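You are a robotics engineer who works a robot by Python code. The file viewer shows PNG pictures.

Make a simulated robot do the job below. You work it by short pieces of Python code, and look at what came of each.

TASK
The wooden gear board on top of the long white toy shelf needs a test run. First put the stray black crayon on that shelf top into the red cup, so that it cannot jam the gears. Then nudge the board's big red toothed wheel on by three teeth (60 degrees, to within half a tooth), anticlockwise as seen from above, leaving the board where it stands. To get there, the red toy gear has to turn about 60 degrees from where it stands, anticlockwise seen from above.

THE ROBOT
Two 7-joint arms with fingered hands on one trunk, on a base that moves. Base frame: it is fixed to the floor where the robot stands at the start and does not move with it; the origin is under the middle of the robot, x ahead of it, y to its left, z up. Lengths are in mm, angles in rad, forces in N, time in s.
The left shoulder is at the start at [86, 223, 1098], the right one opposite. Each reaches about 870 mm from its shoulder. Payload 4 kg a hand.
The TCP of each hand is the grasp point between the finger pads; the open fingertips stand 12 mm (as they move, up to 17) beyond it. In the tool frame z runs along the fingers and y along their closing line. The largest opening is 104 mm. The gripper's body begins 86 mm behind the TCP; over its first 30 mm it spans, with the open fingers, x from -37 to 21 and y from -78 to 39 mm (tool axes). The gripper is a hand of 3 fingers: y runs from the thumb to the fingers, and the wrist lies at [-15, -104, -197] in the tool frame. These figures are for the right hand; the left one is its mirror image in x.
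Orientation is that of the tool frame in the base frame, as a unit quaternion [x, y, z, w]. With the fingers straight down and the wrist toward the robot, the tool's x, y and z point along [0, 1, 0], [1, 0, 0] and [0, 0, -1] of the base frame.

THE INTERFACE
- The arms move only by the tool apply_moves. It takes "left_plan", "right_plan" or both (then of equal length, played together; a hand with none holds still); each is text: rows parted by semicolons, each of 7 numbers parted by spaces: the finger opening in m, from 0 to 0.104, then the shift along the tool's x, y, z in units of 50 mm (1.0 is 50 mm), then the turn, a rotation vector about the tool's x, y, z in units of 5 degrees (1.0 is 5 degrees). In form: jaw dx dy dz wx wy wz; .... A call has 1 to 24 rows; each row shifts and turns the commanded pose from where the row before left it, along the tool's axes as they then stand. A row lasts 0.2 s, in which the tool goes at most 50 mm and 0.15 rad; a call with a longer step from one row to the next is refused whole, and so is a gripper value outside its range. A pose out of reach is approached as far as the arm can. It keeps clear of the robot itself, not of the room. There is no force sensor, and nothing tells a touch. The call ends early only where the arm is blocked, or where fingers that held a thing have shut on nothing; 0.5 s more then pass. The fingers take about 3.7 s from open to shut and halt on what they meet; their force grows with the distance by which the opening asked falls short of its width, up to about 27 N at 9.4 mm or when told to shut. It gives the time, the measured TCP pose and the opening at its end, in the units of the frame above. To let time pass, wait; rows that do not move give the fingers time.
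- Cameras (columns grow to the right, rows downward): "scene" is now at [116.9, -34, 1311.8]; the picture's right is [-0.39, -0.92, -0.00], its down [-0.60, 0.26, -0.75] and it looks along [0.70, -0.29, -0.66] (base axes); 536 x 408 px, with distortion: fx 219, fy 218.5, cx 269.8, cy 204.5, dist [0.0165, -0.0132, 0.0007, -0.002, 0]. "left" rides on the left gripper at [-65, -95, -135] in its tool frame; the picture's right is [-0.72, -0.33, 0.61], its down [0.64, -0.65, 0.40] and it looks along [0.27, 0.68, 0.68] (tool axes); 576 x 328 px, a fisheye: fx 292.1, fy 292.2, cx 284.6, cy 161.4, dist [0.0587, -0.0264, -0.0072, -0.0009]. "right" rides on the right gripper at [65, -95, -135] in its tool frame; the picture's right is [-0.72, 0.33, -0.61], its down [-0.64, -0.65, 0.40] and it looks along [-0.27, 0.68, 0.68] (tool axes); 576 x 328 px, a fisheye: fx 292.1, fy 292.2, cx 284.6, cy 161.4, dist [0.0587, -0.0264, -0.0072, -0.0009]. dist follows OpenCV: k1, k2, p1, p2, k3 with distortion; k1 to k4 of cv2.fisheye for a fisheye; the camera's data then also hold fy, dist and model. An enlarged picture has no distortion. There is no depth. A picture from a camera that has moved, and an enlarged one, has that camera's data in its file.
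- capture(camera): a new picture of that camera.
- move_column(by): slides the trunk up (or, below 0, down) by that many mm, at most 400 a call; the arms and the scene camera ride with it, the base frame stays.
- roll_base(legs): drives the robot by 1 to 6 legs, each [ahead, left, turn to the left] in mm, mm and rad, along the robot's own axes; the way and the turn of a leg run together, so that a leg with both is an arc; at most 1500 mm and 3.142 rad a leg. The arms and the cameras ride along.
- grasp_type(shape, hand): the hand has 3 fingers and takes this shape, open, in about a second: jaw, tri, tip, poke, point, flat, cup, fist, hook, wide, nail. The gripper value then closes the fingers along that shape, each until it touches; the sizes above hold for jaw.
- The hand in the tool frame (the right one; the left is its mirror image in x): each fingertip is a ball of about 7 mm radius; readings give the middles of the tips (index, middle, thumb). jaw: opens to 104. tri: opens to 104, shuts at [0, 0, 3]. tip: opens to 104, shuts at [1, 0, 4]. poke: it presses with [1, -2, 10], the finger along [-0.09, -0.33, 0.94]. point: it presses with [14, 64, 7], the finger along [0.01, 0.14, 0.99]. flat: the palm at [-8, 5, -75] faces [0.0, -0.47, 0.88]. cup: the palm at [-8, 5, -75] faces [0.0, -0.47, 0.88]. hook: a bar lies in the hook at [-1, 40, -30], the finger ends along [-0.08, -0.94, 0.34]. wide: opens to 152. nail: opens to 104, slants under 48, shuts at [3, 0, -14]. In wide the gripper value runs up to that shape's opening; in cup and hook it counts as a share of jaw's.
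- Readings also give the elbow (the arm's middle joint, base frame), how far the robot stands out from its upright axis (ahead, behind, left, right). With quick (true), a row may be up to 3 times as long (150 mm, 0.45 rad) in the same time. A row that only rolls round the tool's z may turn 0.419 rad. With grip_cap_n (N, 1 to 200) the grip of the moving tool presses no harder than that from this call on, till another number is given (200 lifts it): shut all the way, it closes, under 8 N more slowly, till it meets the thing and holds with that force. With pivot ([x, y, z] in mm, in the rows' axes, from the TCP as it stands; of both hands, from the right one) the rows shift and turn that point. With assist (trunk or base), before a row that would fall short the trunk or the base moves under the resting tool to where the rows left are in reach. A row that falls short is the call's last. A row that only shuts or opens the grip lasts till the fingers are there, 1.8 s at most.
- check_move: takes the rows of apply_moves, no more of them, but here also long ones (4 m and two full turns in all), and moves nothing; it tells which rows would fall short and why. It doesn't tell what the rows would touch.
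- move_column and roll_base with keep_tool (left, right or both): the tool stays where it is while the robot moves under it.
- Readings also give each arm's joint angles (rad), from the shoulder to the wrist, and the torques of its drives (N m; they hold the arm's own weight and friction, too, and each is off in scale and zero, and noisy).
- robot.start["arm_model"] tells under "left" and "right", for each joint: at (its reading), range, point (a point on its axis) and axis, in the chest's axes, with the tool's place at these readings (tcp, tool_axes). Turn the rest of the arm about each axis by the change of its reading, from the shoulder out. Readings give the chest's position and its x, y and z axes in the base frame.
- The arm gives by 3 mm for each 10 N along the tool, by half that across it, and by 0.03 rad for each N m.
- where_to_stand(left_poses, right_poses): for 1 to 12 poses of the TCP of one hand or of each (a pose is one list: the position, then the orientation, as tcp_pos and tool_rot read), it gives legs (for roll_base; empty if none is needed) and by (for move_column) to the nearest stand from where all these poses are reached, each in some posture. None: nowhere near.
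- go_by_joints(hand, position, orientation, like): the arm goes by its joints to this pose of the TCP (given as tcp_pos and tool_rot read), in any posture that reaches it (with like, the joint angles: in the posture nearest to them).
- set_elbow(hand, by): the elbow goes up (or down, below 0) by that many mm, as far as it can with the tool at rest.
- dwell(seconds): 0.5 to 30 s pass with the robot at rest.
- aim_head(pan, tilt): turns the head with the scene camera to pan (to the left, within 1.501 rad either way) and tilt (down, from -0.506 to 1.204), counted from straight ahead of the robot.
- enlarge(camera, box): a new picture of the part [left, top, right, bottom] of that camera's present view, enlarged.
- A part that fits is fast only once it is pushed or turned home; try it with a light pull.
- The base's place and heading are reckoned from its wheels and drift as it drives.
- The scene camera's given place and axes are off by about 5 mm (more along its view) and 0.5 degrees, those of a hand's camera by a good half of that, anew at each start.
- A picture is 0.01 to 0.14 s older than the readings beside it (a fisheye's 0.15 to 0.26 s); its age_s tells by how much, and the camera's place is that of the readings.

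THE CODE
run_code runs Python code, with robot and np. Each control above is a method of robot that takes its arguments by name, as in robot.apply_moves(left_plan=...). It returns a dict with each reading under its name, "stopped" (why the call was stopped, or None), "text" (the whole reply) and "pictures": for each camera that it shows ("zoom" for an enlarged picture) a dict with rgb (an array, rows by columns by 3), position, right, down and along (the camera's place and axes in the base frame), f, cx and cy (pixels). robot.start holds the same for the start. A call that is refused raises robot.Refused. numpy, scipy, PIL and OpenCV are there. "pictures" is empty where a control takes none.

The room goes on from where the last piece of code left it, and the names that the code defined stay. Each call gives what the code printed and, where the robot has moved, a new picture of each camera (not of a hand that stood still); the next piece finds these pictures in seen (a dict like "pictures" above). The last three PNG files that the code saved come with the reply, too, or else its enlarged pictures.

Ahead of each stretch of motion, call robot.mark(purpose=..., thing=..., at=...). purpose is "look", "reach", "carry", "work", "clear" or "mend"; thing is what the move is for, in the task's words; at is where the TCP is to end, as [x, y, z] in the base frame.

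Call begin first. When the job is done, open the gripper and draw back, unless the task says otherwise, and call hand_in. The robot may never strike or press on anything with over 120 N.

Request:
begin()

```text
The code runs in /workdir/runs/start0.
time_s: 0.0
left_tcp_pos: [553.8, 185.5, 1004.0]
left_tool_rot: [0.707, 0.707, 0.001, -0.001]
left_grip_width: 103.7
left_shape: jaw
left_fingertips: [[-5.8, 58.0, 2.8], [11.7, 59.3, 3.8], [0.3, -59.0, 1.9]]
left_joint angles: [0.85, 0.679, -0.227, 2.033, 0.716, -1.984, 0.709]
left_joint torques: [14.34, 9.04, 2.73, 3.72, -0.55, 0.48, 0.02]
left_elbow: [327.0, 382.1, 965.4]
right_tcp_pos: [464.8, -227.0, 1018.1]
right_tool_rot: [0.707, 0.707, 0.0, 0.001]
right_grip_width: 103.4
right_shape: jaw
right_fingertips: [[6.2, 58.2, 3.3], [-11.3, 59.1, 4.7], [-1.2, -58.7, 1.7]]
right_joint angles: [0.735, 0.97, -0.119, 2.323, 1.042, -1.986, 0.902]
right_joint torques: [10.82, 7.26, 5.4, -0.01, -0.5, 0.42, 0.05]
right_elbow: [274.1, -460.9, 995.8]
trunk travel left (down, up): [-507.0, 433.0]
robot x, y, heading: [3.0, -0.1, 0.0]
stands out: [629.0, 305.0, 458.0, 539.0]
chest position: [-10.1, -0.3, 1094.5]
chest axes: [[1.0, 0.0, 0.0099], [0.0, 1.0, 0.0003], [-0.0099, -0.0003, 1.0]]
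head pan, tilt: [-0.398, 0.724]
at 0 s; pictures: scene, right, left
```

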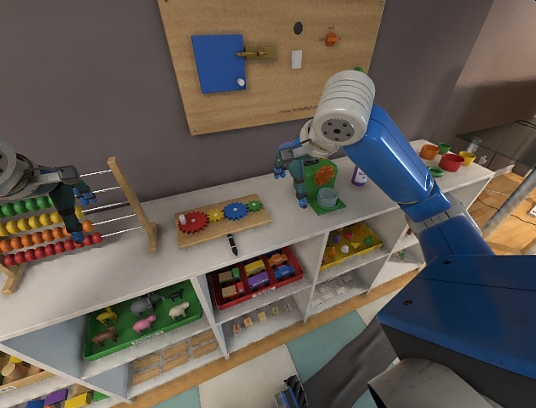

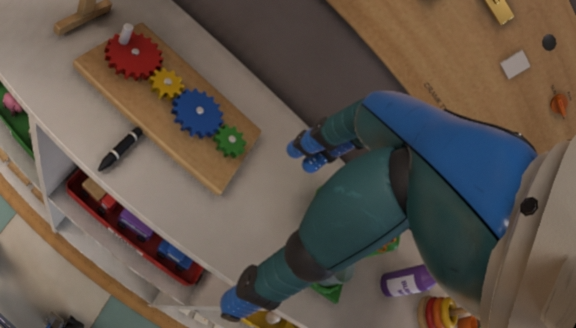

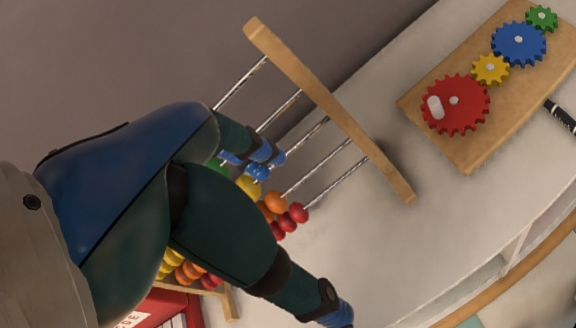

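```python
import json
S=robot.start
print(S.keys())
for k,p in S['pictures'].items():
    print(k,{a:(b if a!='rgb' else b.shape) for a,b in p.items()})
print(S['arm_model'])
z1=robot.enlarge(camera='scene',box=[160,175,290,275])
z2=robot.enlarge(camera='scene',box=[390,115,510,205])
z3=robot.enlarge(camera='scene',box=[260,125,400,230])
print({a:(b if a!='rgb' else b.shape) for a,b in z1['pictures']['zoom'].items()})
```

```text
dict_keys(['stopped', 'text', 'time_s', 'left_tcp_pos', 'left_tool_rot', 'left_grip_width', 'left_shape', 'left_fingertips', 'left_joint angles', 'left_joint torques', 'left_elbow', 'right_tcp_pos', 'right_tool_rot', 'right_grip_width', 'right_shape', 'right_fingertips', 'right_joint angles', 'right_joint torques', 'right_elbow', 'trunk travel left (down, up)', 'robot x, y, heading', 'stands out', 'chest position', 'chest axes', 'head pan, tilt', 'pictures', 'arm_model'])
scene {'position': array([ 116.9,  -34. , 1311.8]), 'right': array([-0.3872, -0.922 , -0.0041]), 'down': array([-0.6038,  0.2569, -0.7546]), 'along': array([ 0.6968, -0.2897, -0.6561]), 'f': 219.0, 'cx': 269.8, 'cy': 204.5, 'fy': 218.5, 'dist': array([ 0.0165, -0.0132,  0.0007, -0.002 ,  0.    ]), 'model': 'radial', 'age_s': 0.038, 'rgb': (408, 536, 3)}
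right {'position': array([ 370.1, -162.6, 1152.8]), 'right': array([ 0.3257, -0.7184,  0.6148]), 'down': array([-0.6509, -0.642 , -0.4053]), 'along': array([ 0.6858, -0.2682, -0.6766]), 'f': 292.1, 'cx': 284.6, 'cy': 161.4, 'fy': 292.2, 'dist': array([ 0.0587, -0.0264, -0.0072, -0.0009]), 'model': 'fisheye', 'age_s': 0.191, 'rgb': (328, 576, 3)}
left {'position': array([ 459.6,  121.9, 1138.7]), 'right': array([-0.3244, -0.7189, -0.6149]), 'down': array([-0.6531,  0.6404, -0.4042]), 'along': array([ 0.6843,  0.2704, -0.6772]), 'f': 292.1, 'cx': 284.6, 'cy': 161.4, 'fy': 292.2, 'dist': array([ 0.0587, -0.0264, -0.0072, -0.0009]), 'model': 'fisheye', 'age_s': 0.205, 'rgb': (328, 576, 3)}
{'left': {'at': [0.85032, 0.67981, -0.22602, 2.03331, 0.71489, -1.98479, 0.70791], 'range': [[-1.15192, 2.96706], [-0.40143, 2.56563], [-2.56563, 2.56563], [0.03491, 2.51327], [-2.86234, 2.86234], [-2.00713, 2.00713], [-3.00197, 3.00197]], 'point': [[80.8, 155.4, -2.9], [96.4, 223.3, 3.6], [162.9, 274.7, -42.7], [339.5, 382.6, -133.5], [401.2, 330.6, -63.6], [472.4, 201.0, 96.0], [504.7, 201.0, 51.5]], 'axis': [[-0.0029, -0.9554, -0.2952], [0.6668, -0.2218, 0.7115], [-0.6932, -0.5351, 0.4828], [0.1172, -0.7447, -0.657], [-0.3272, 0.5957, -0.7336], [-0.5261, -0.7597, -0.3823], [-0.587, -0.0008, 0.8096]], 'slides': [False, False, False, False, False, False, False], 'tcp': [573.2, 186.0, -103.1], 'tool_axes': [[-0.0004, 1.0, 0.0007], [0.9998, 0.0005, -0.0184], [-0.0184, 0.0007, -0.9998]]}, 'right': {'at': [0.73496, 0.97005, -0.11886, 2.32303, 1.04283, -1.98706, 0.90268], 'range': [[-1.15192, 2.96706], [-0.40143, 2.56563], [-2.56563, 2.56563], [0.03491, 2.51327], [-2.86234, 2.86234], [-2.00713, 2.00713], [-3.00197, 3.00197]], 'point': [[80.8, -154.6, -2.8], [94.7, -223.0, 2.2], [144.8, -296.5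, -34.0], [285.4, -459.8, -102.0], [335.8, -397.4, -31.6], [383.9, -240.8, 111.6], [416.2, -240.9, 67.1]], 'axis': [[0.0029, -0.9552, 0.2958], [-0.7481, -0.1984, -0.6332], [0.5219, -0.7653, -0.3768], [-0.3182, -0.5845, 0.7464], [0.2214, 0.7197, 0.658], [0.6359, -0.6181, 0.4621], [0.5867, -0.0018, -0.8098]], 'slides': [False, False, False, False, False, False, False], 'tcp': [484.6, -226.1, -87.6], 'tool_axes': [[-0.0003, 1.0, -0.0025], [0.9998, 0.0003, -0.0188], [-0.0188, -0.0025, -0.9998]]}}
{'position': array([ 116.9,  -34. , 1311.8]), 'right': array([-0.3872, -0.922 , -0.0041]), 'down': array([-0.6038,  0.2569, -0.7546]), 'along': array([ 0.6968, -0.2897, -0.6561]), 'f': 893.5, 'cx': 449.3, 'cy': 120.7, 'age_s': 0.038, 'rgb': (408, 536, 3)}
at 0 s; pictures: 002_zoom.png, 003_zoom.png, 004_zoom.png
```

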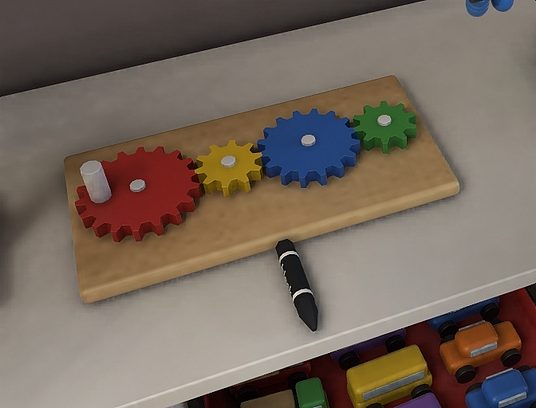

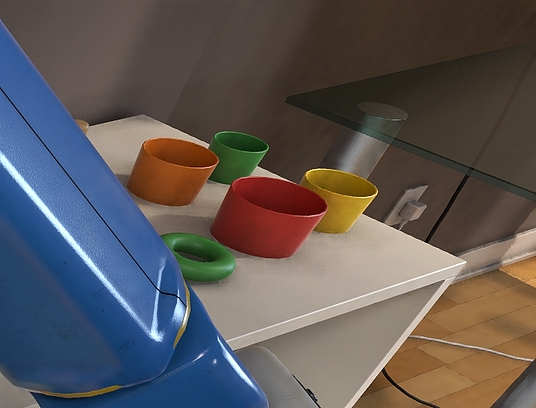

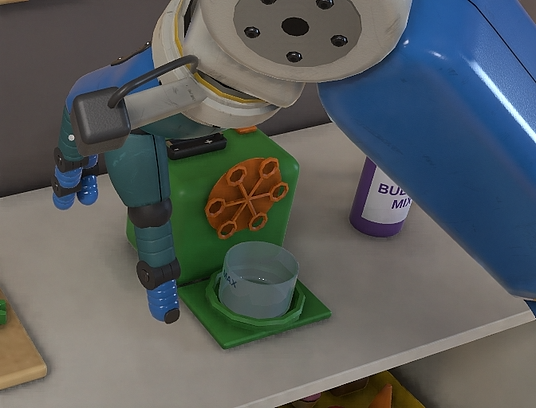

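```python
from PIL import Image, ImageDraw
import cv2
from scipy.spatial.transform import Rotation as Rot
def ray(p,u,v):
    f=p['f']; fy=p.get('fy',f)
    K=np.array([[f,0,p['cx']],[0,fy,p['cy']],[0,0,1.]])
    m=p.get('model')
    pt=np.array([[[u,v]]],float)
    if m=='fisheye':
        x,y=cv2.fisheye.undistortPoints(pt,K,np.array(p['dist'],float))[0,0]
    elif m=='radial':
        x,y=cv2.undistortPoints(pt,K,np.array(p['dist'],float))[0,0]
    else:
        x,y=(u-p['cx'])/f,(v-p['cy'])/fy
    d=x*np.array(p['right'])+y*np.array(p['down'])+np.array(p['along'])
    return np.array(p['position'],float),d/np.linalg.norm(d)
def proj(p,X):
    X=np.atleast_2d(np.array(X,float))-np.array(p['position'])
    c=np.stack([X@np.array(p['right']),X@np.array(p['down']),X@np.array(p['along'])],1)
    f=p['f']; fy=p.get('fy',f)
    K=np.array([[f,0,p['cx']],[0,fy,p['cy']],[0,0,1.]])
    m=p.get('model')
    if m=='fisheye':
        return cv2.fisheye.projectPoints(c.reshape(-1,1,3),np.zeros(3),np.zeros(3),K,np.array(p['dist'],float))[0].reshape(-1,2)
    D=np.array(p['dist'],float) if m=='radial' else np.zeros(5)
    return cv2.projectPoints(c.reshape(-1,1,3),np.zeros(3),np.zeros(3),K,D)[0].reshape(-1,2)
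def tri(*rs):
    A=np.zeros((3,3));b=np.zeros(3)
    for o,d in rs:
        M=np.eye(3)-np.outer(d,d);A+=M;b+=M@o
    X=np.linalg.solve(A,b)
    return X,[float(np.linalg.norm(np.cross(X-o,d)).round(1)) for o,d in rs]
def onz(p,u,v,z):
    o,d=ray(p,u,v);return o+d*(z-o[2])/d[2]
def zoom(cam,box):
    return robot.enlarge(camera=cam,box=box)['pictures']['zoom']
def save(p,name,s=2):
    im=Image.fromarray(p['rgb']);im=im.resize((im.width*s,im.height*s),Image.LANCZOS);im.save(name)
Zs=z1['pictures']['zoom']; Zcup=z2['pictures']['zoom']
Zr=zoom('right',[60,10,290,200])
Zl=zoom('left',[390,0,576,180])
save(Zs,'a.png');save(Zr,'b.png');save(Zl,'c.png')
print(Zr['rgb'].shape,Zl['rgb'].shape)
```

```text
(576, 576, 3) (576, 576, 3)
at 0 s; pictures: a.png, b.png, c.png
```

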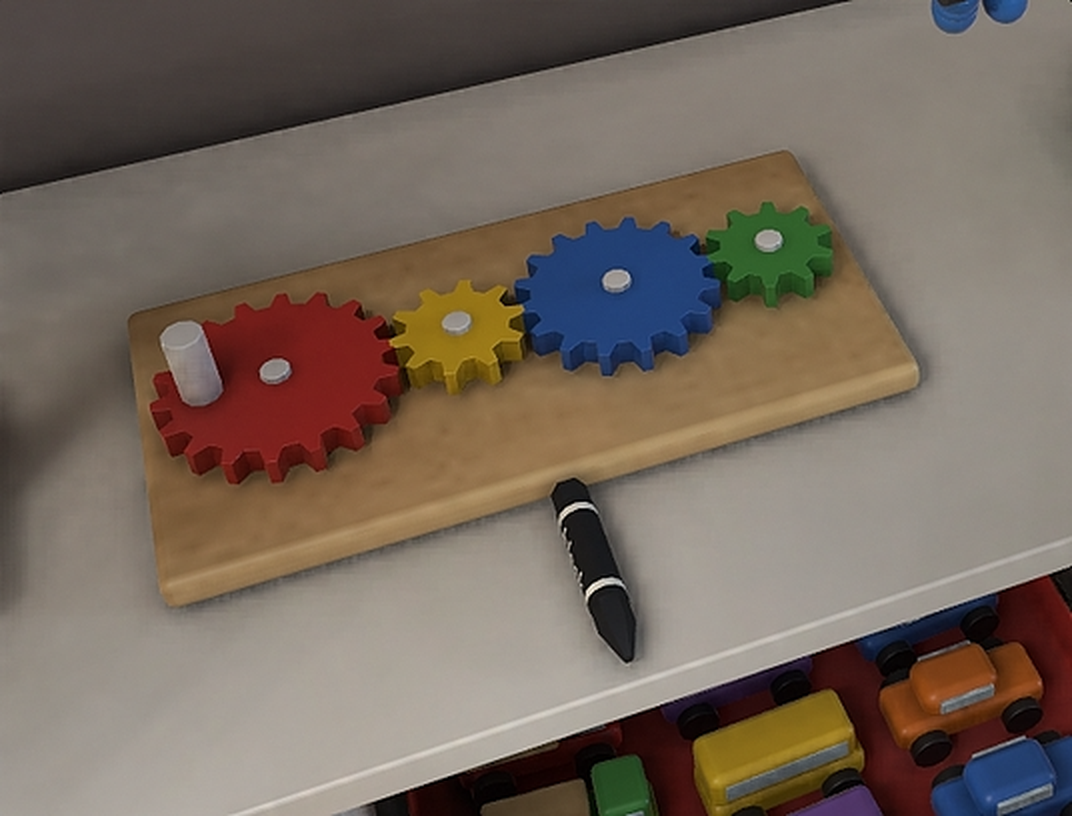

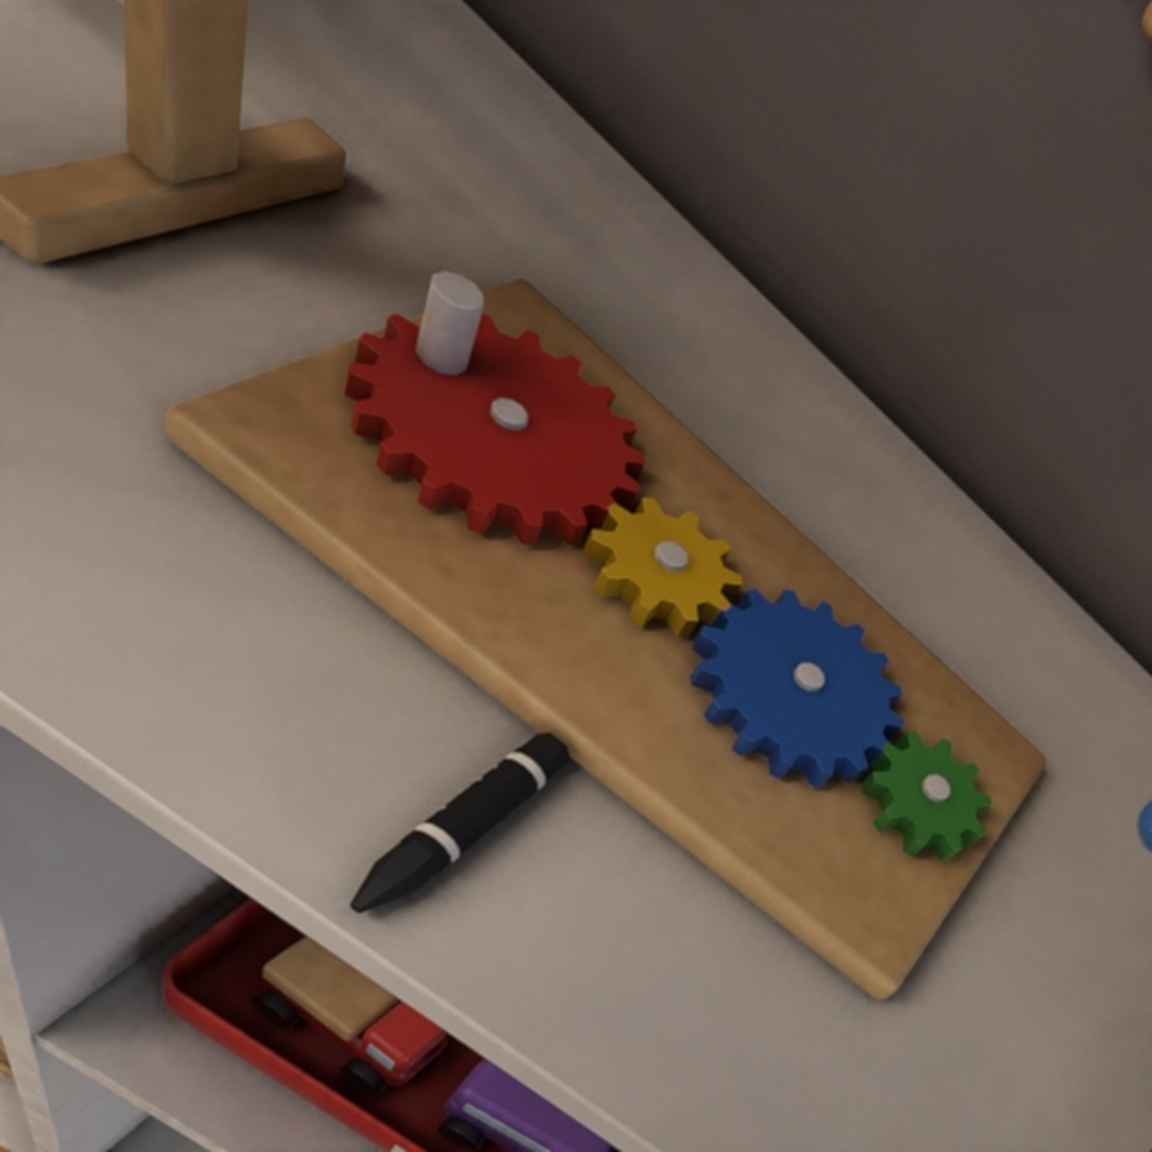

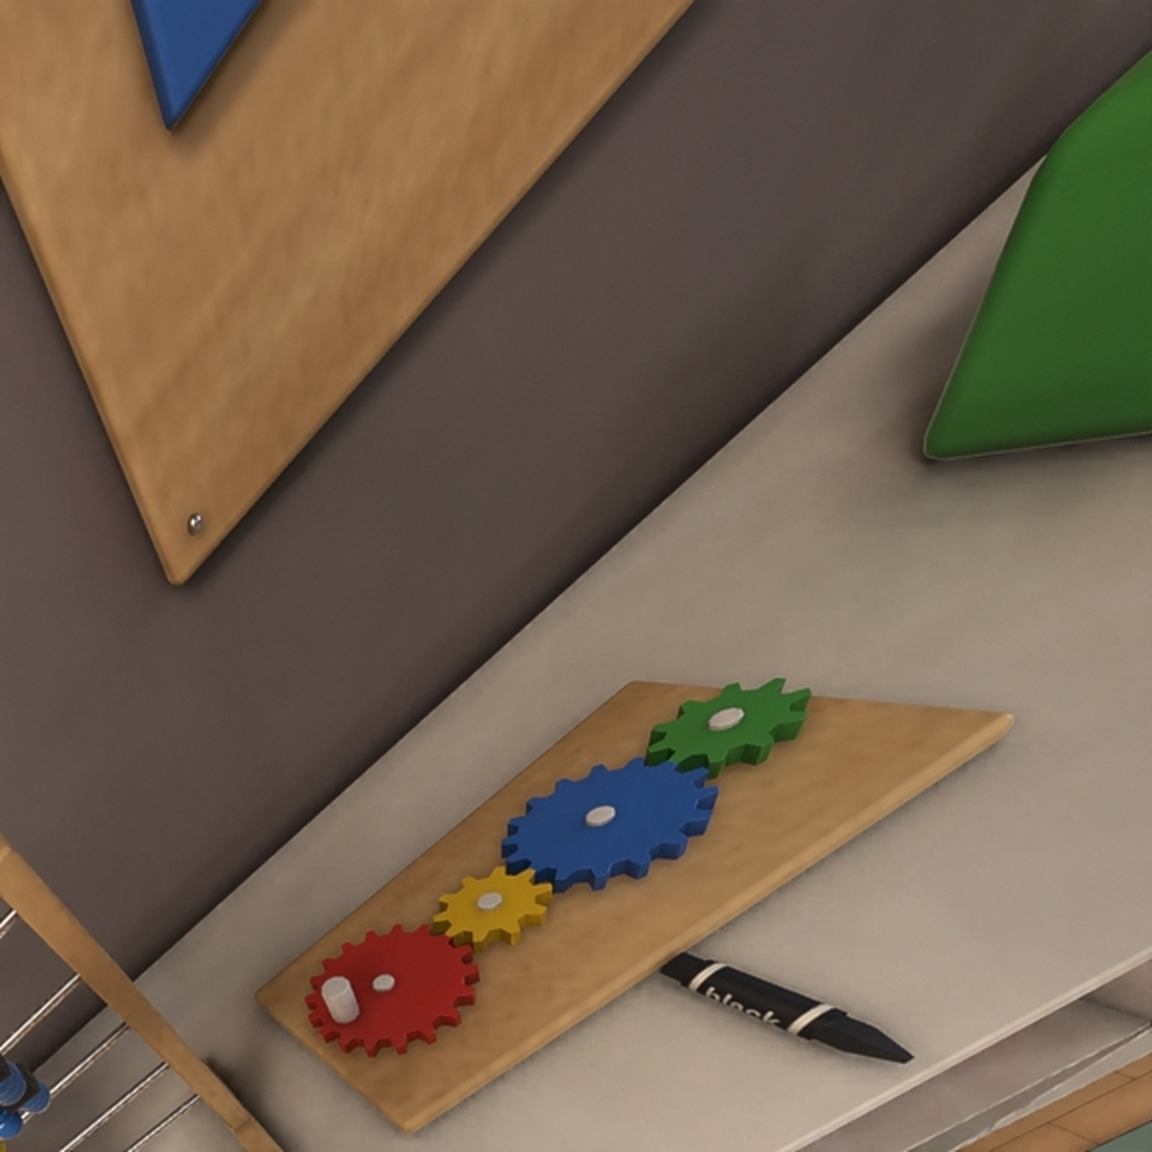

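```python
def r2(p,u,v,s=2): return ray(p,(u+.5)/s-.5,(v+.5)/s-.5)
def o2(p,u,v,z,s=2): return onz(p,(u+.5)/s-.5,(v+.5)/s-.5,z)
np.set_printoptions(precision=1,suppress=True)
F={'redax':[(275,369),(510,412),(384,982)],'yel':[(456,321),(672,554),(490,900)],'blue':[(616,279),(810,675),(600,815)],'green':[(768,239),(937,787),(727,717)],
'pegtop':[(182,334),(457,290),(337,986)],'tip':[(629,658),(356,906),(911,1057)],
'band1':[(575,507),(526,765),(706,972)],'band2':[(605,583),(438,836),(812,1015)]}
P={}
for k,v in F.items():
    rs=[r2(p,*uv) for p,uv in zip((Zs,Zr,Zl),v)]
    P[k]=tri(*rs)[0]
    print(k,*tri(*rs),'| R+L',*tri(rs[1],rs[2]),'| S+R',tri(rs[0],rs[1])[0],'S+L',tri(rs[0],rs[2])[0])
```

```text
redax [672.2   3.1 812.8] [1.5, 3.5, 4.2] | R+L [672.2   3.9 812.6] [3.8, 3.8] | S+R [673.4   2.1 814.4] S+L [670.7   3.2 811.8]
yel [671.7 -68.6 812.6] [1.5, 3.6, 4.3] | R+L [671.6 -67.9 812.4] [3.9, 3.9] | S+R [673.4 -69.4 813.7] S+L [670.4 -68.6 811.3]
blue [ 671.9 -135.5  811.5] [1.6, 3.7, 4.5] | R+L [ 671.6 -134.6  811.5] [4.0, 4.0] | S+R [ 673.8 -136.3  812.6] S+L [ 670.8 -135.7  809.9]
green [ 670.9 -202.5  811.7] [1.4, 3.7, 4.4] | R+L [ 670.5 -201.6  811.8] [4.0, 4.0] | S+R [ 675.6 -203.9  809.9] S+L [ 669.7 -202.7  810.2]
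pegtop [671.3  30.6 843.2] [1.5, 3.3, 4.0] | R+L [671.3  31.4 842.9] [3.6, 3.6] | S+R [672.1  29.5 844.9] S+L [670.   30.7 842.1]
tip [504.8 -89.3 787.3] [1.8, 3.4, 3.7] | R+L [504.8 -88.2 787.8] [3.4, 3.4] | S+R [507.6 -90.  785.7] S+L [503.1 -89.5 786.8]
band1 [575.3 -89.4 790.8] [2.2, 2.8, 4.4] | R+L [575.2 -88.4 789.9] [3.5, 3.5] | S+R [576.5 -90.4 792.6] S+L [573.8 -89.1 790.7]
band2 [535.9 -89.4 791. ] [2.7, 3.2, 4.9] | R+L [535.7 -88.  790.2] [3.9, 3.9] | S+R [537.2 -90.7 793. ] S+L [534.2 -89.4 790.5]
at 0 s; pictures: none, as the robot has not moved
```

```python
print('board corners top')
for k,v in {'BL':[(131,315),(522,281),(256,995)],'BR':[(790,151),(1045,759),(634,681)],'FL':[(163,585),(167,410),(408,1122)],'FR':[(917,364),(888,985),(1012,716)]}.items():
    print(k,*tri(*[r2(p,*uv) for p,uv in zip((Zs,Zr,Zl),v)]))
zt=780
print('shelf front edge',o2(Zs,240,812,zt),o2(Zs,1070,538,zt),o2(Zr,0,695,zt),o2(Zr,655,1148,zt),o2(Zl,785,1150,zt),o2(Zl,1150,950,zt))
print('shelf back edge',o2(Zs,0,193,zt),o2(Zs,850,2,zt),o2(Zr,465,2,zt),o2(Zr,1150,672,zt),o2(Zl,140,975,zt),o2(Zl,1040,160,zt))
save(Zcup,'a.png')
Zc2=zoom('scene',[425,135,480,180]); save(Zc2,'b.png')
Zab=zoom('scene',[0,130,190,300]); save(Zab,'c.png')
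```

```text
board corners top
BL [748.6  55.8 794.4] [1.8, 3.3, 4.6]
BR [ 747.4 -238.9  792.7] [2.2, 4.0, 4.8]
FL [594.4  56.8 796.8] [1.0, 2.3, 2.3]
FR [ 593.2 -236.6  793. ] [3.4, 3.8, 4.9]
shelf front edge [501.2  44.6 780. ] [ 497.8 -262.2  780. ] [503.2  13.1 780. ] [ 502.1 -203.7  780. ] [495.9 -36.  780. ] [ 495.1 -157.8  780. ]
shelf back edge [879.4 106.3 780. ] [ 872.9 -320.5  780. ] [886. 193. 780.] [ 882.5 -265.3  780. ] [873.  112.4 780. ] [ 861.9 -610.9  780. ]
at 0 s; pictures: a.png, b.png, c.png
```

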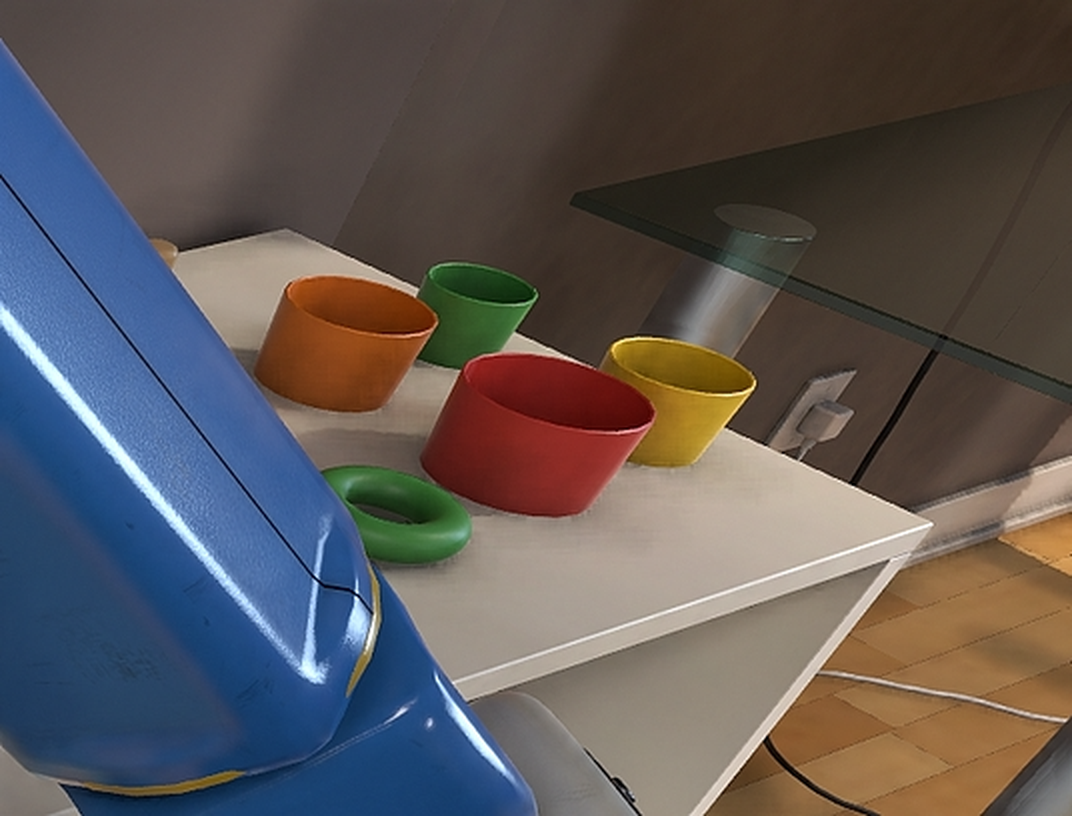

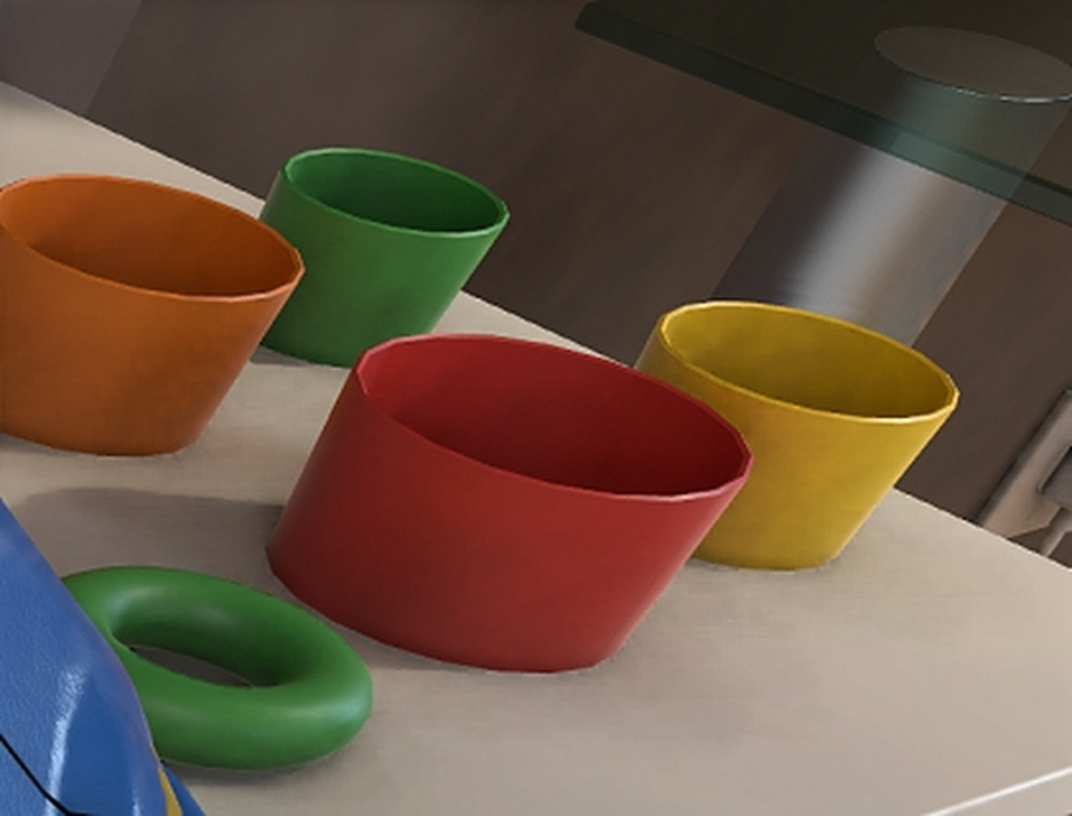

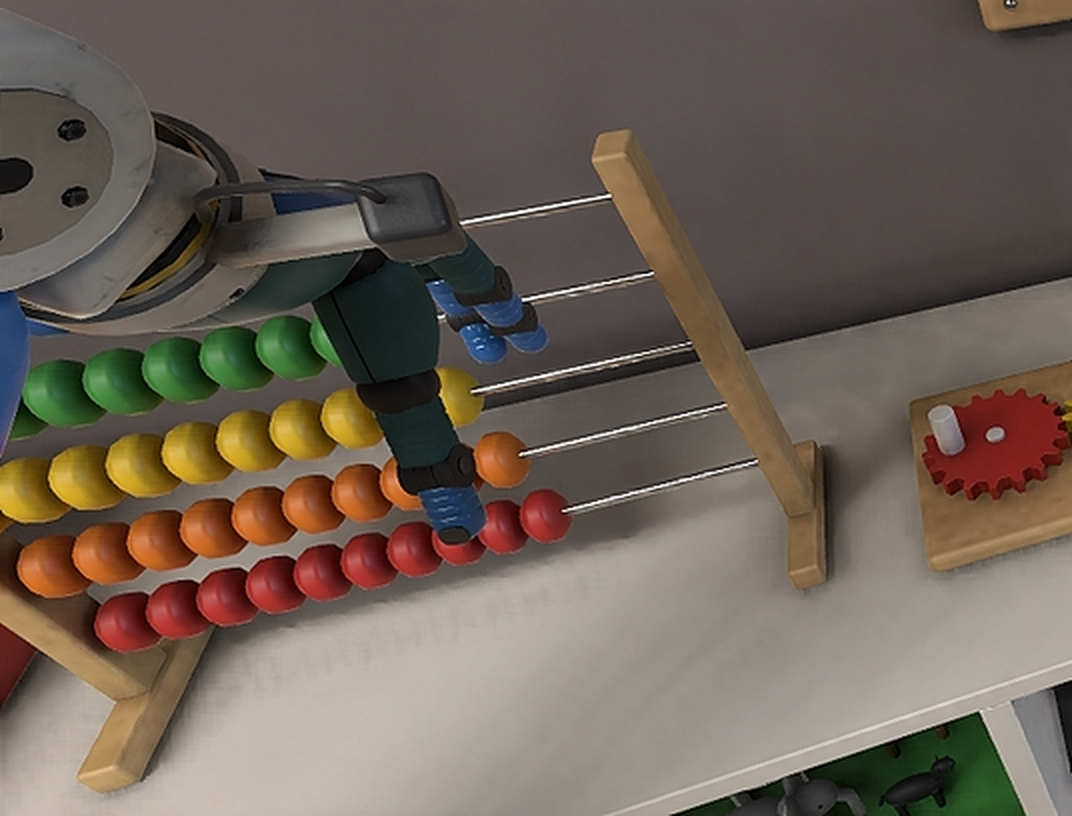

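```python
from scipy.optimize import least_squares
def circ(pts):
    pts=np.array(pts)[:,:2]
    r=least_squares(lambda x:np.linalg.norm(pts-x[:2],axis=1)-x[2],[*pts.mean(0),40]);return r.x,np.abs(r.fun).max()
base=[(267,552),(280,583),(330,617),(400,650),(470,667),(540,672),(590,667),(620,650)]
rim=[(356,372),(372,348),(410,336),(470,334),(560,344),(640,371),(700,402),(740,435),(752,460),(740,484),(690,499),(620,498),(540,483),(470,458),(410,428),(370,398)]
print('base',circ([o2(Zc2,*b,779) for b in base]))
for z in (830,840,845,850,860): print(z,circ([o2(Zc2,*b,z) for b in rim]))
print('corners',o2(Zcup,932,523,779),o2(Zcup,285,229,779))
print('abacus foot',o2(Zab,810,588,779),o2(Zab,818,445,795), 'post base',o2(Zab,800,512,795))
S0=S['pictures']
print('post top',tri(r2(Zab,612,142),ray(S0['left'],253,24)))
Z3=z3['pictures']['zoom']
print('bubble tray',onz(Z3,225,349,779),onz(Z3,331,316,779),'bottle',onz(Z3,378,236,779))
print('glass table corner',[o2(Zcup,572,198,z) for z in (700,750,800)])
Zb=zoom('scene',[180,260,536,408]); save(Zb,'a.png')
Zb2=zoom('right',[200,150,576,328]); save(Zb2,'b.png')
save(S0['scene'],'c.png',3)
```

```text
base (array([  603.1, -1119.2,    38.7]), np.float64(0.7023970378808997))
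830 (array([  602.2, -1117.9,    40.9]), np.float64(1.559867021489623))
840 (array([  592.1, -1095.4,    40.1]), np.float64(1.5274912011297062))
845 (array([  587.1, -1084.2,    39.7]), np.float64(1.5113032908763202))
850 (array([  582. , -1072.9,    39.2]), np.float64(1.495115380713493))
860 (array([  572. , -1050.4,    38.4]), np.float64(1.4627395604988465))
corners [  489.3 -1275.4   779. ] [  865.3 -1276.8   779. ]
abacus foot [616.8 130.  779. ] [729.3 117.6 795. ] post base [668.9 129.9 795. ]
post top (array([ 682.3,  128.9, 1055. ]), [1.6, 1.6])
bubble tray [ 562.6 -405.   779. ] [ 561.9 -522.7  779. ] bottle [ 648.  -650.1  779. ]
glass table corner [array([  929.8, -1707.1,   700. ]), array([  863.4, -1570.4,   750. ]), array([  797. , -1433.6,   800. ])]
at 0 s; pictures: a.png, b.png, c.png
```

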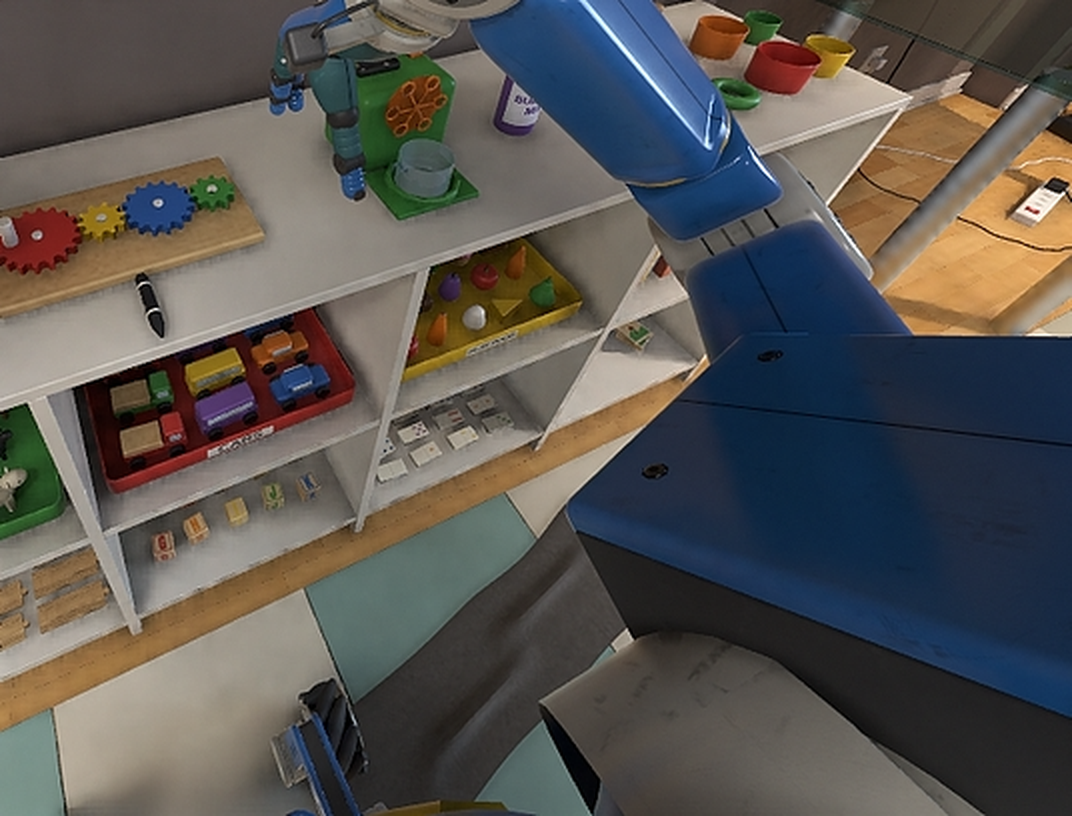

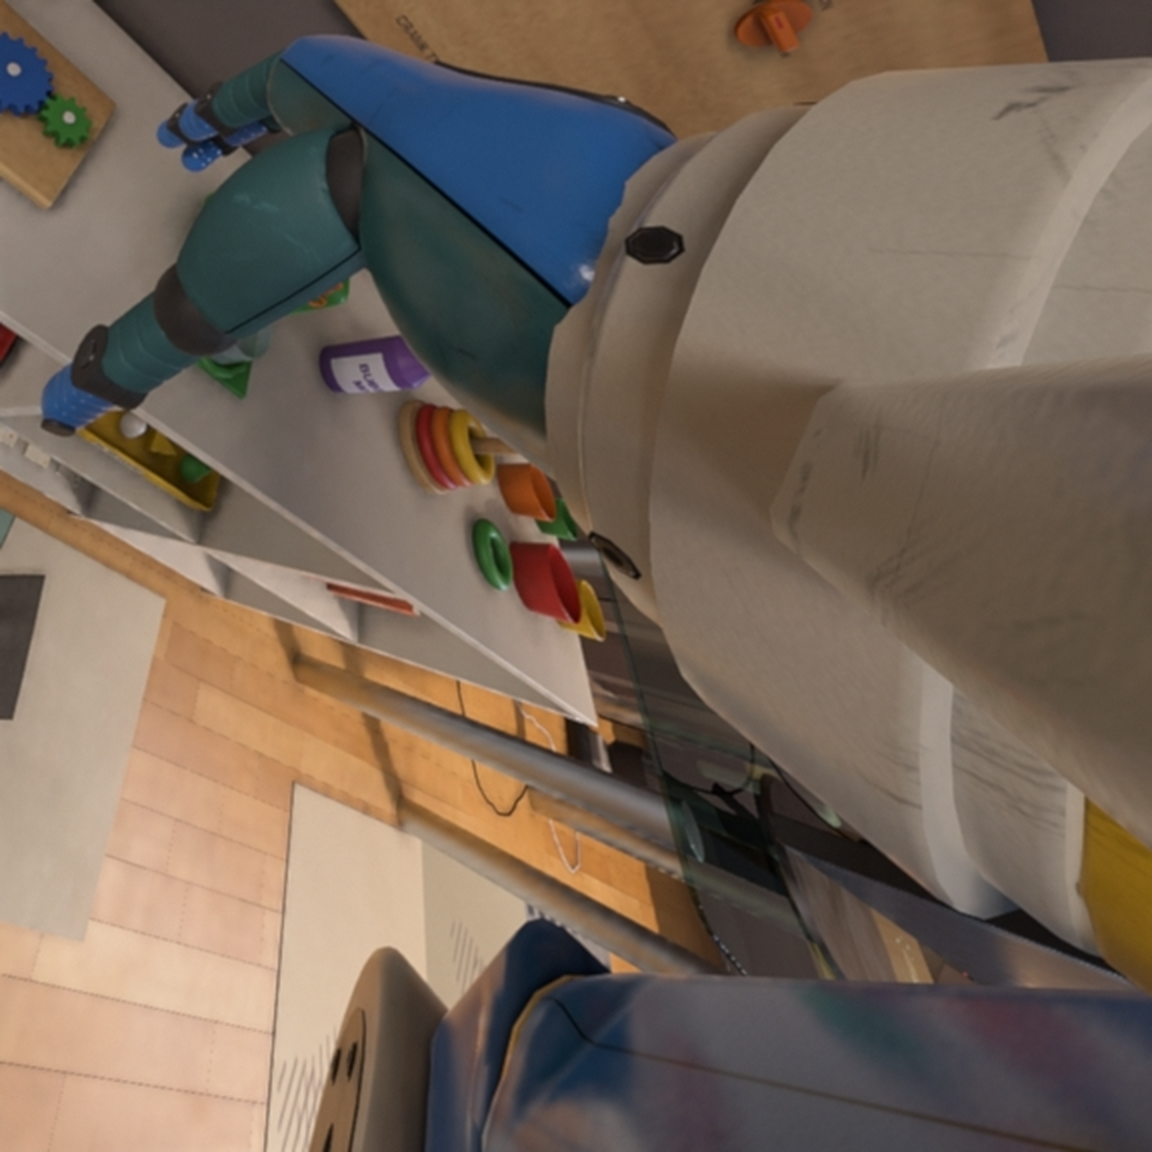

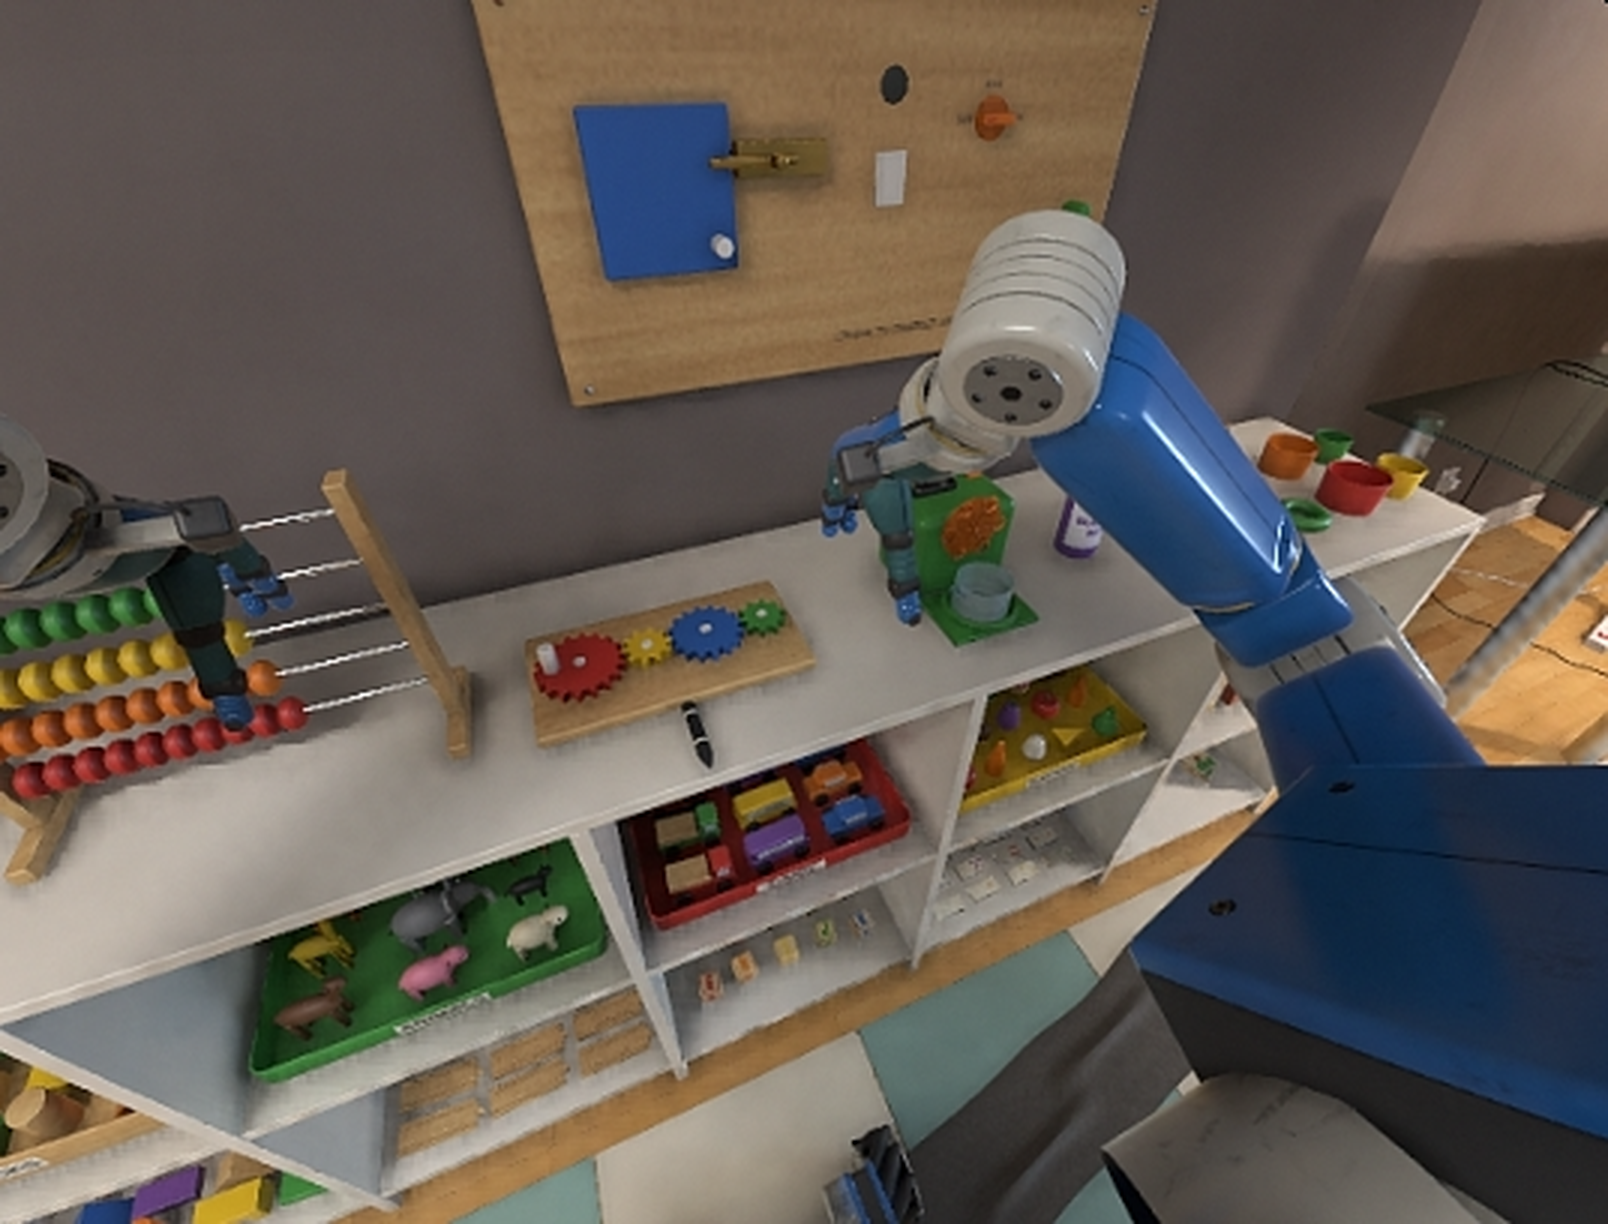

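```python
def topview(p,xr,yr,z,res):
    xs=np.arange(xr[1],xr[0],-res);ys=np.arange(yr[1],yr[0],-res)
    X,Y=np.meshgrid(xs,ys,indexing='ij')
    Pw=np.stack([X.ravel(),Y.ravel(),np.full(X.size,z)],1).astype(float)
    uv=proj(p,Pw).reshape(*X.shape,2).astype(np.float32)
    d=Pw-np.array(p['position']); c=(d@np.array(p['along']))/np.linalg.norm(d,axis=1)
    uv[(c<(0.3 if p.get('model')=='fisheye' else 0.5)).reshape(X.shape)]=-10
    return cv2.remap(p['rgb'],uv[...,0],uv[...,1],cv2.INTER_CUBIC)
a=topview(S0['scene'],(-600,700),(-1800,400),0,3);b=topview(S0['right'],(-600,700),(-1800,400),0,3)
ims=[]
for t in (a,b):
    im=Image.fromarray(t);d=ImageDraw.Draw(im)
    for x in range(-600,701,200): d.line([(0,(700-x)/3),(im.width,(700-x)/3)],fill=(255,255,0));d.text((2,(700-x)/3),str(x))
    for y in range(-1800,401,200): d.line([((400-y)/3,0),((400-y)/3,im.height)],fill=(255,255,0));d.text(((400-y)/3,2),str(y))
    ims.append(np.array(im))
Image.fromarray(np.vstack(ims)).save('a.png')
save(S0['right'],'b.png',2)
Zf=zoom('scene',[270,300,420,408]);save(Zf,'c.png')
```

```text
at 0 s; pictures: a.png, b.png, c.png
```

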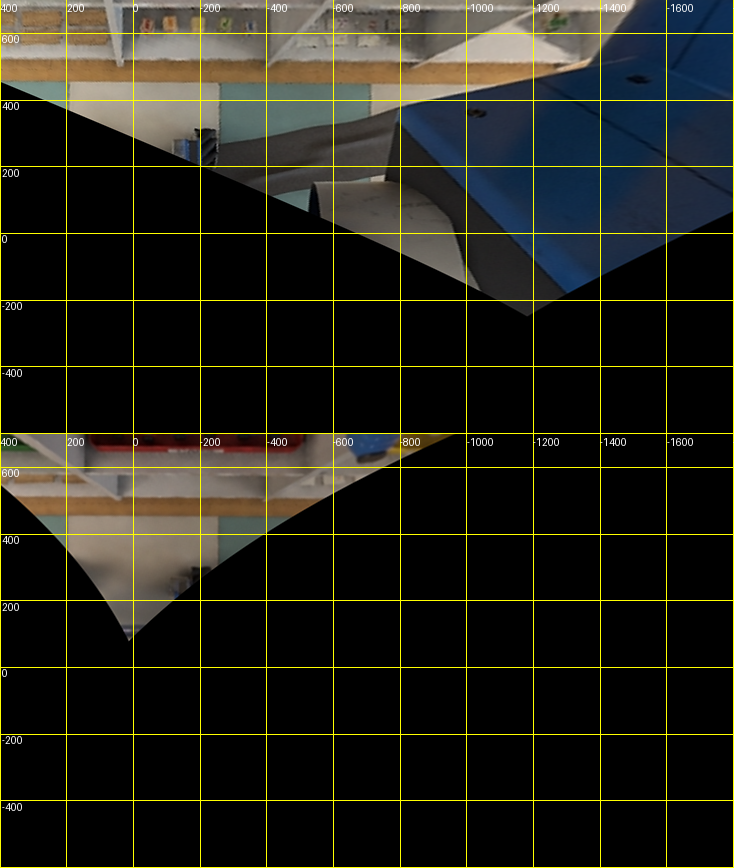

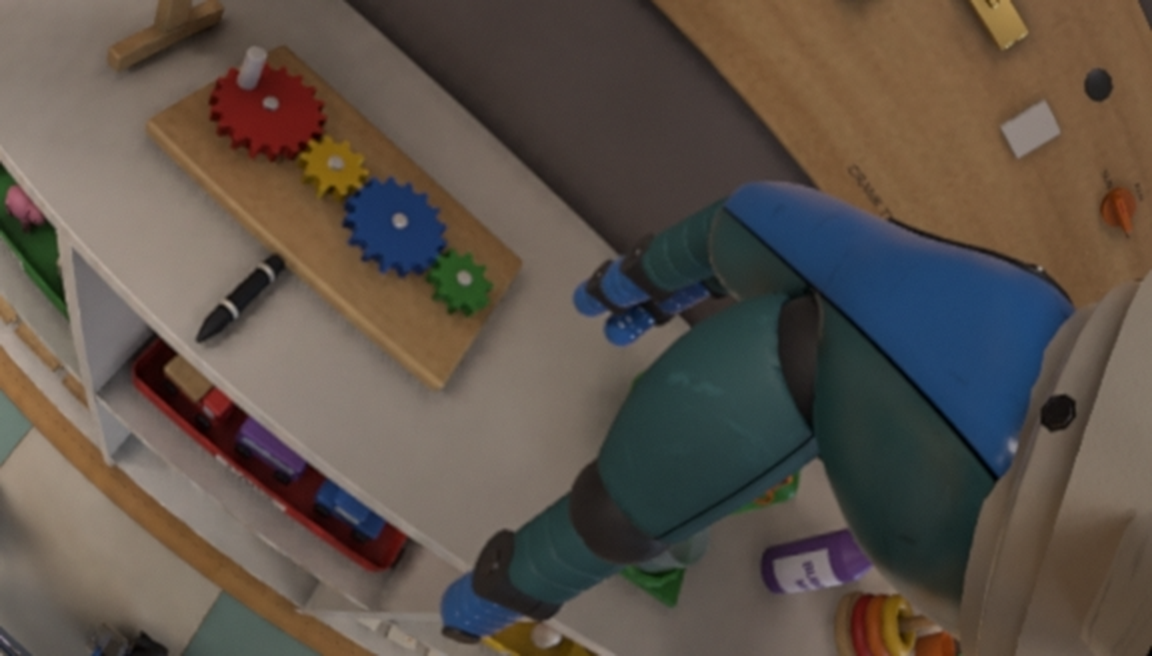

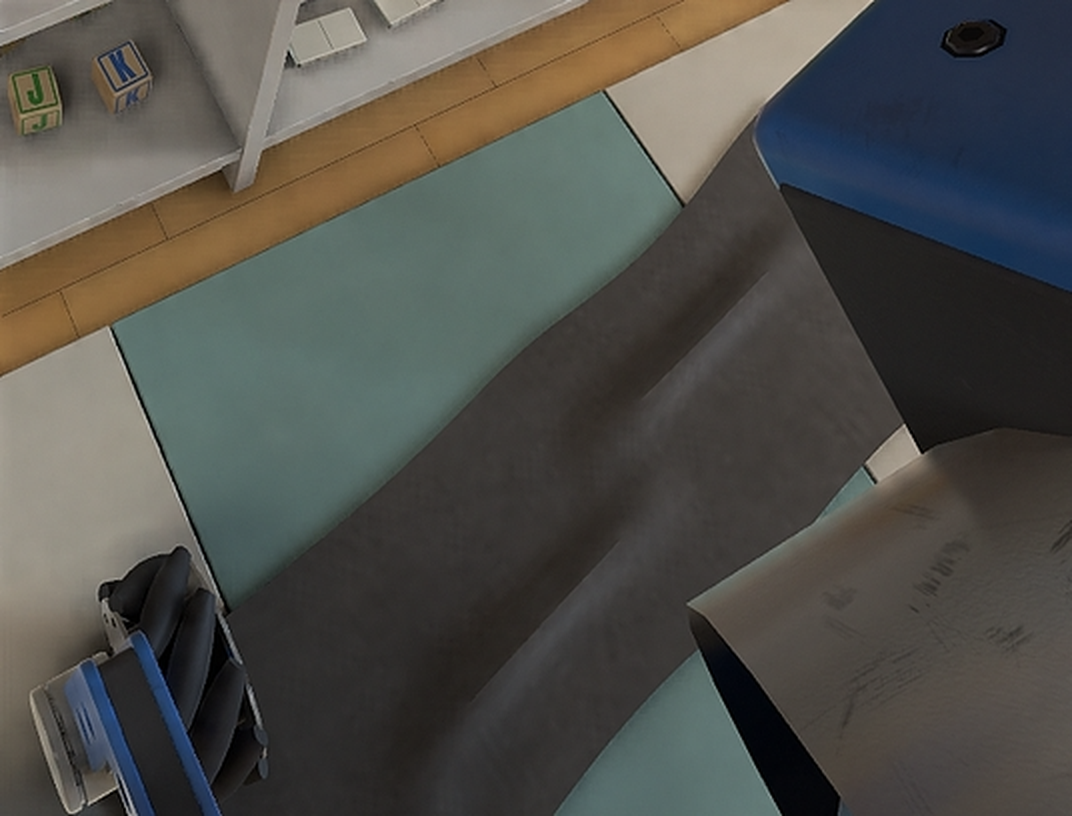

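```python
def topview(p,xr,yr,z,res,cmin=0.1):
    xs=np.arange(xr[1],xr[0],-res);ys=np.arange(yr[1],yr[0],-res)
    X,Y=np.meshgrid(xs,ys,indexing='ij')
    Pw=np.stack([X.ravel(),Y.ravel(),np.full(X.size,z)],1).astype(float)
    uv=proj(p,Pw).reshape(*X.shape,2).astype(np.float32)
    d=Pw-np.array(p['position']); c=(d@np.array(p['along']))/np.linalg.norm(d,axis=1)
    uv[(c<cmin).reshape(X.shape)]=-10
    return cv2.remap(p['rgb'],uv[...,0],uv[...,1],cv2.INTER_CUBIC)
print({a:(b if a!='rgb' else b.shape) for a,b in Zb2.items()})
print('cloth end',o2(Zb2,43,577,0),o2(Zb2,12,718,0),'mat corner',o2(Zb2,165,600,0),o2(Zb2,82,937,0),'table leg',o2(Zb2,297,672,0),o2(Zb2,402,815,0),'rug',o2(Zb2,295,785,0))
print('cup rim from right cam',tri(r2(Zb2,566,582),r2(Zc2,550,415)))
print('shelf corner',tri(r2(Zb2,597,724),r2(Zcup,932,523)))
print('stacker base',o2(Zb2,420,450,785),'bottle',o2(Zb2,328,368,779))
Zb3=zoom('right',[0,200,330,328]); save(Zb3,'a.png')
Zb4=zoom('left',[330,180,576,328]); save(Zb4,'b.png')
```

```text
{'position': array([ 370.1, -162.6, 1152.8]), 'right': array([ 0.3, -0.7,  0.6]), 'down': array([-0.7, -0.6, -0.4]), 'along': array([ 0.7, -0.3, -0.7]), 'f': 232.9, 'cx': 76.4, 'cy': 76.4, 'age_s': 0.191, 'rgb': (576, 576, 3)}
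cloth end [ 386.2 -822.9    0. ] [ 198.1 -867.8    0. ] mat corner [  446.7 -1153.      0. ] [    5.7 -1145.4     0. ] table leg [  445.6 -1642.8     0. ] [  289.1 -2113.4     0. ] rug [  261.6 -1668.3     0. ]
cup rim from right cam (array([  616.1, -1146.5,   818.7]), [2.2, 2.2])
shelf corner (array([  501.4, -1314.9,   762.8]), [0.7, 0.7])
stacker base [ 659.  -849.6  785. ] bottle [ 670.1 -655.   779. ]
at 0 s; pictures: a.png, b.png
```

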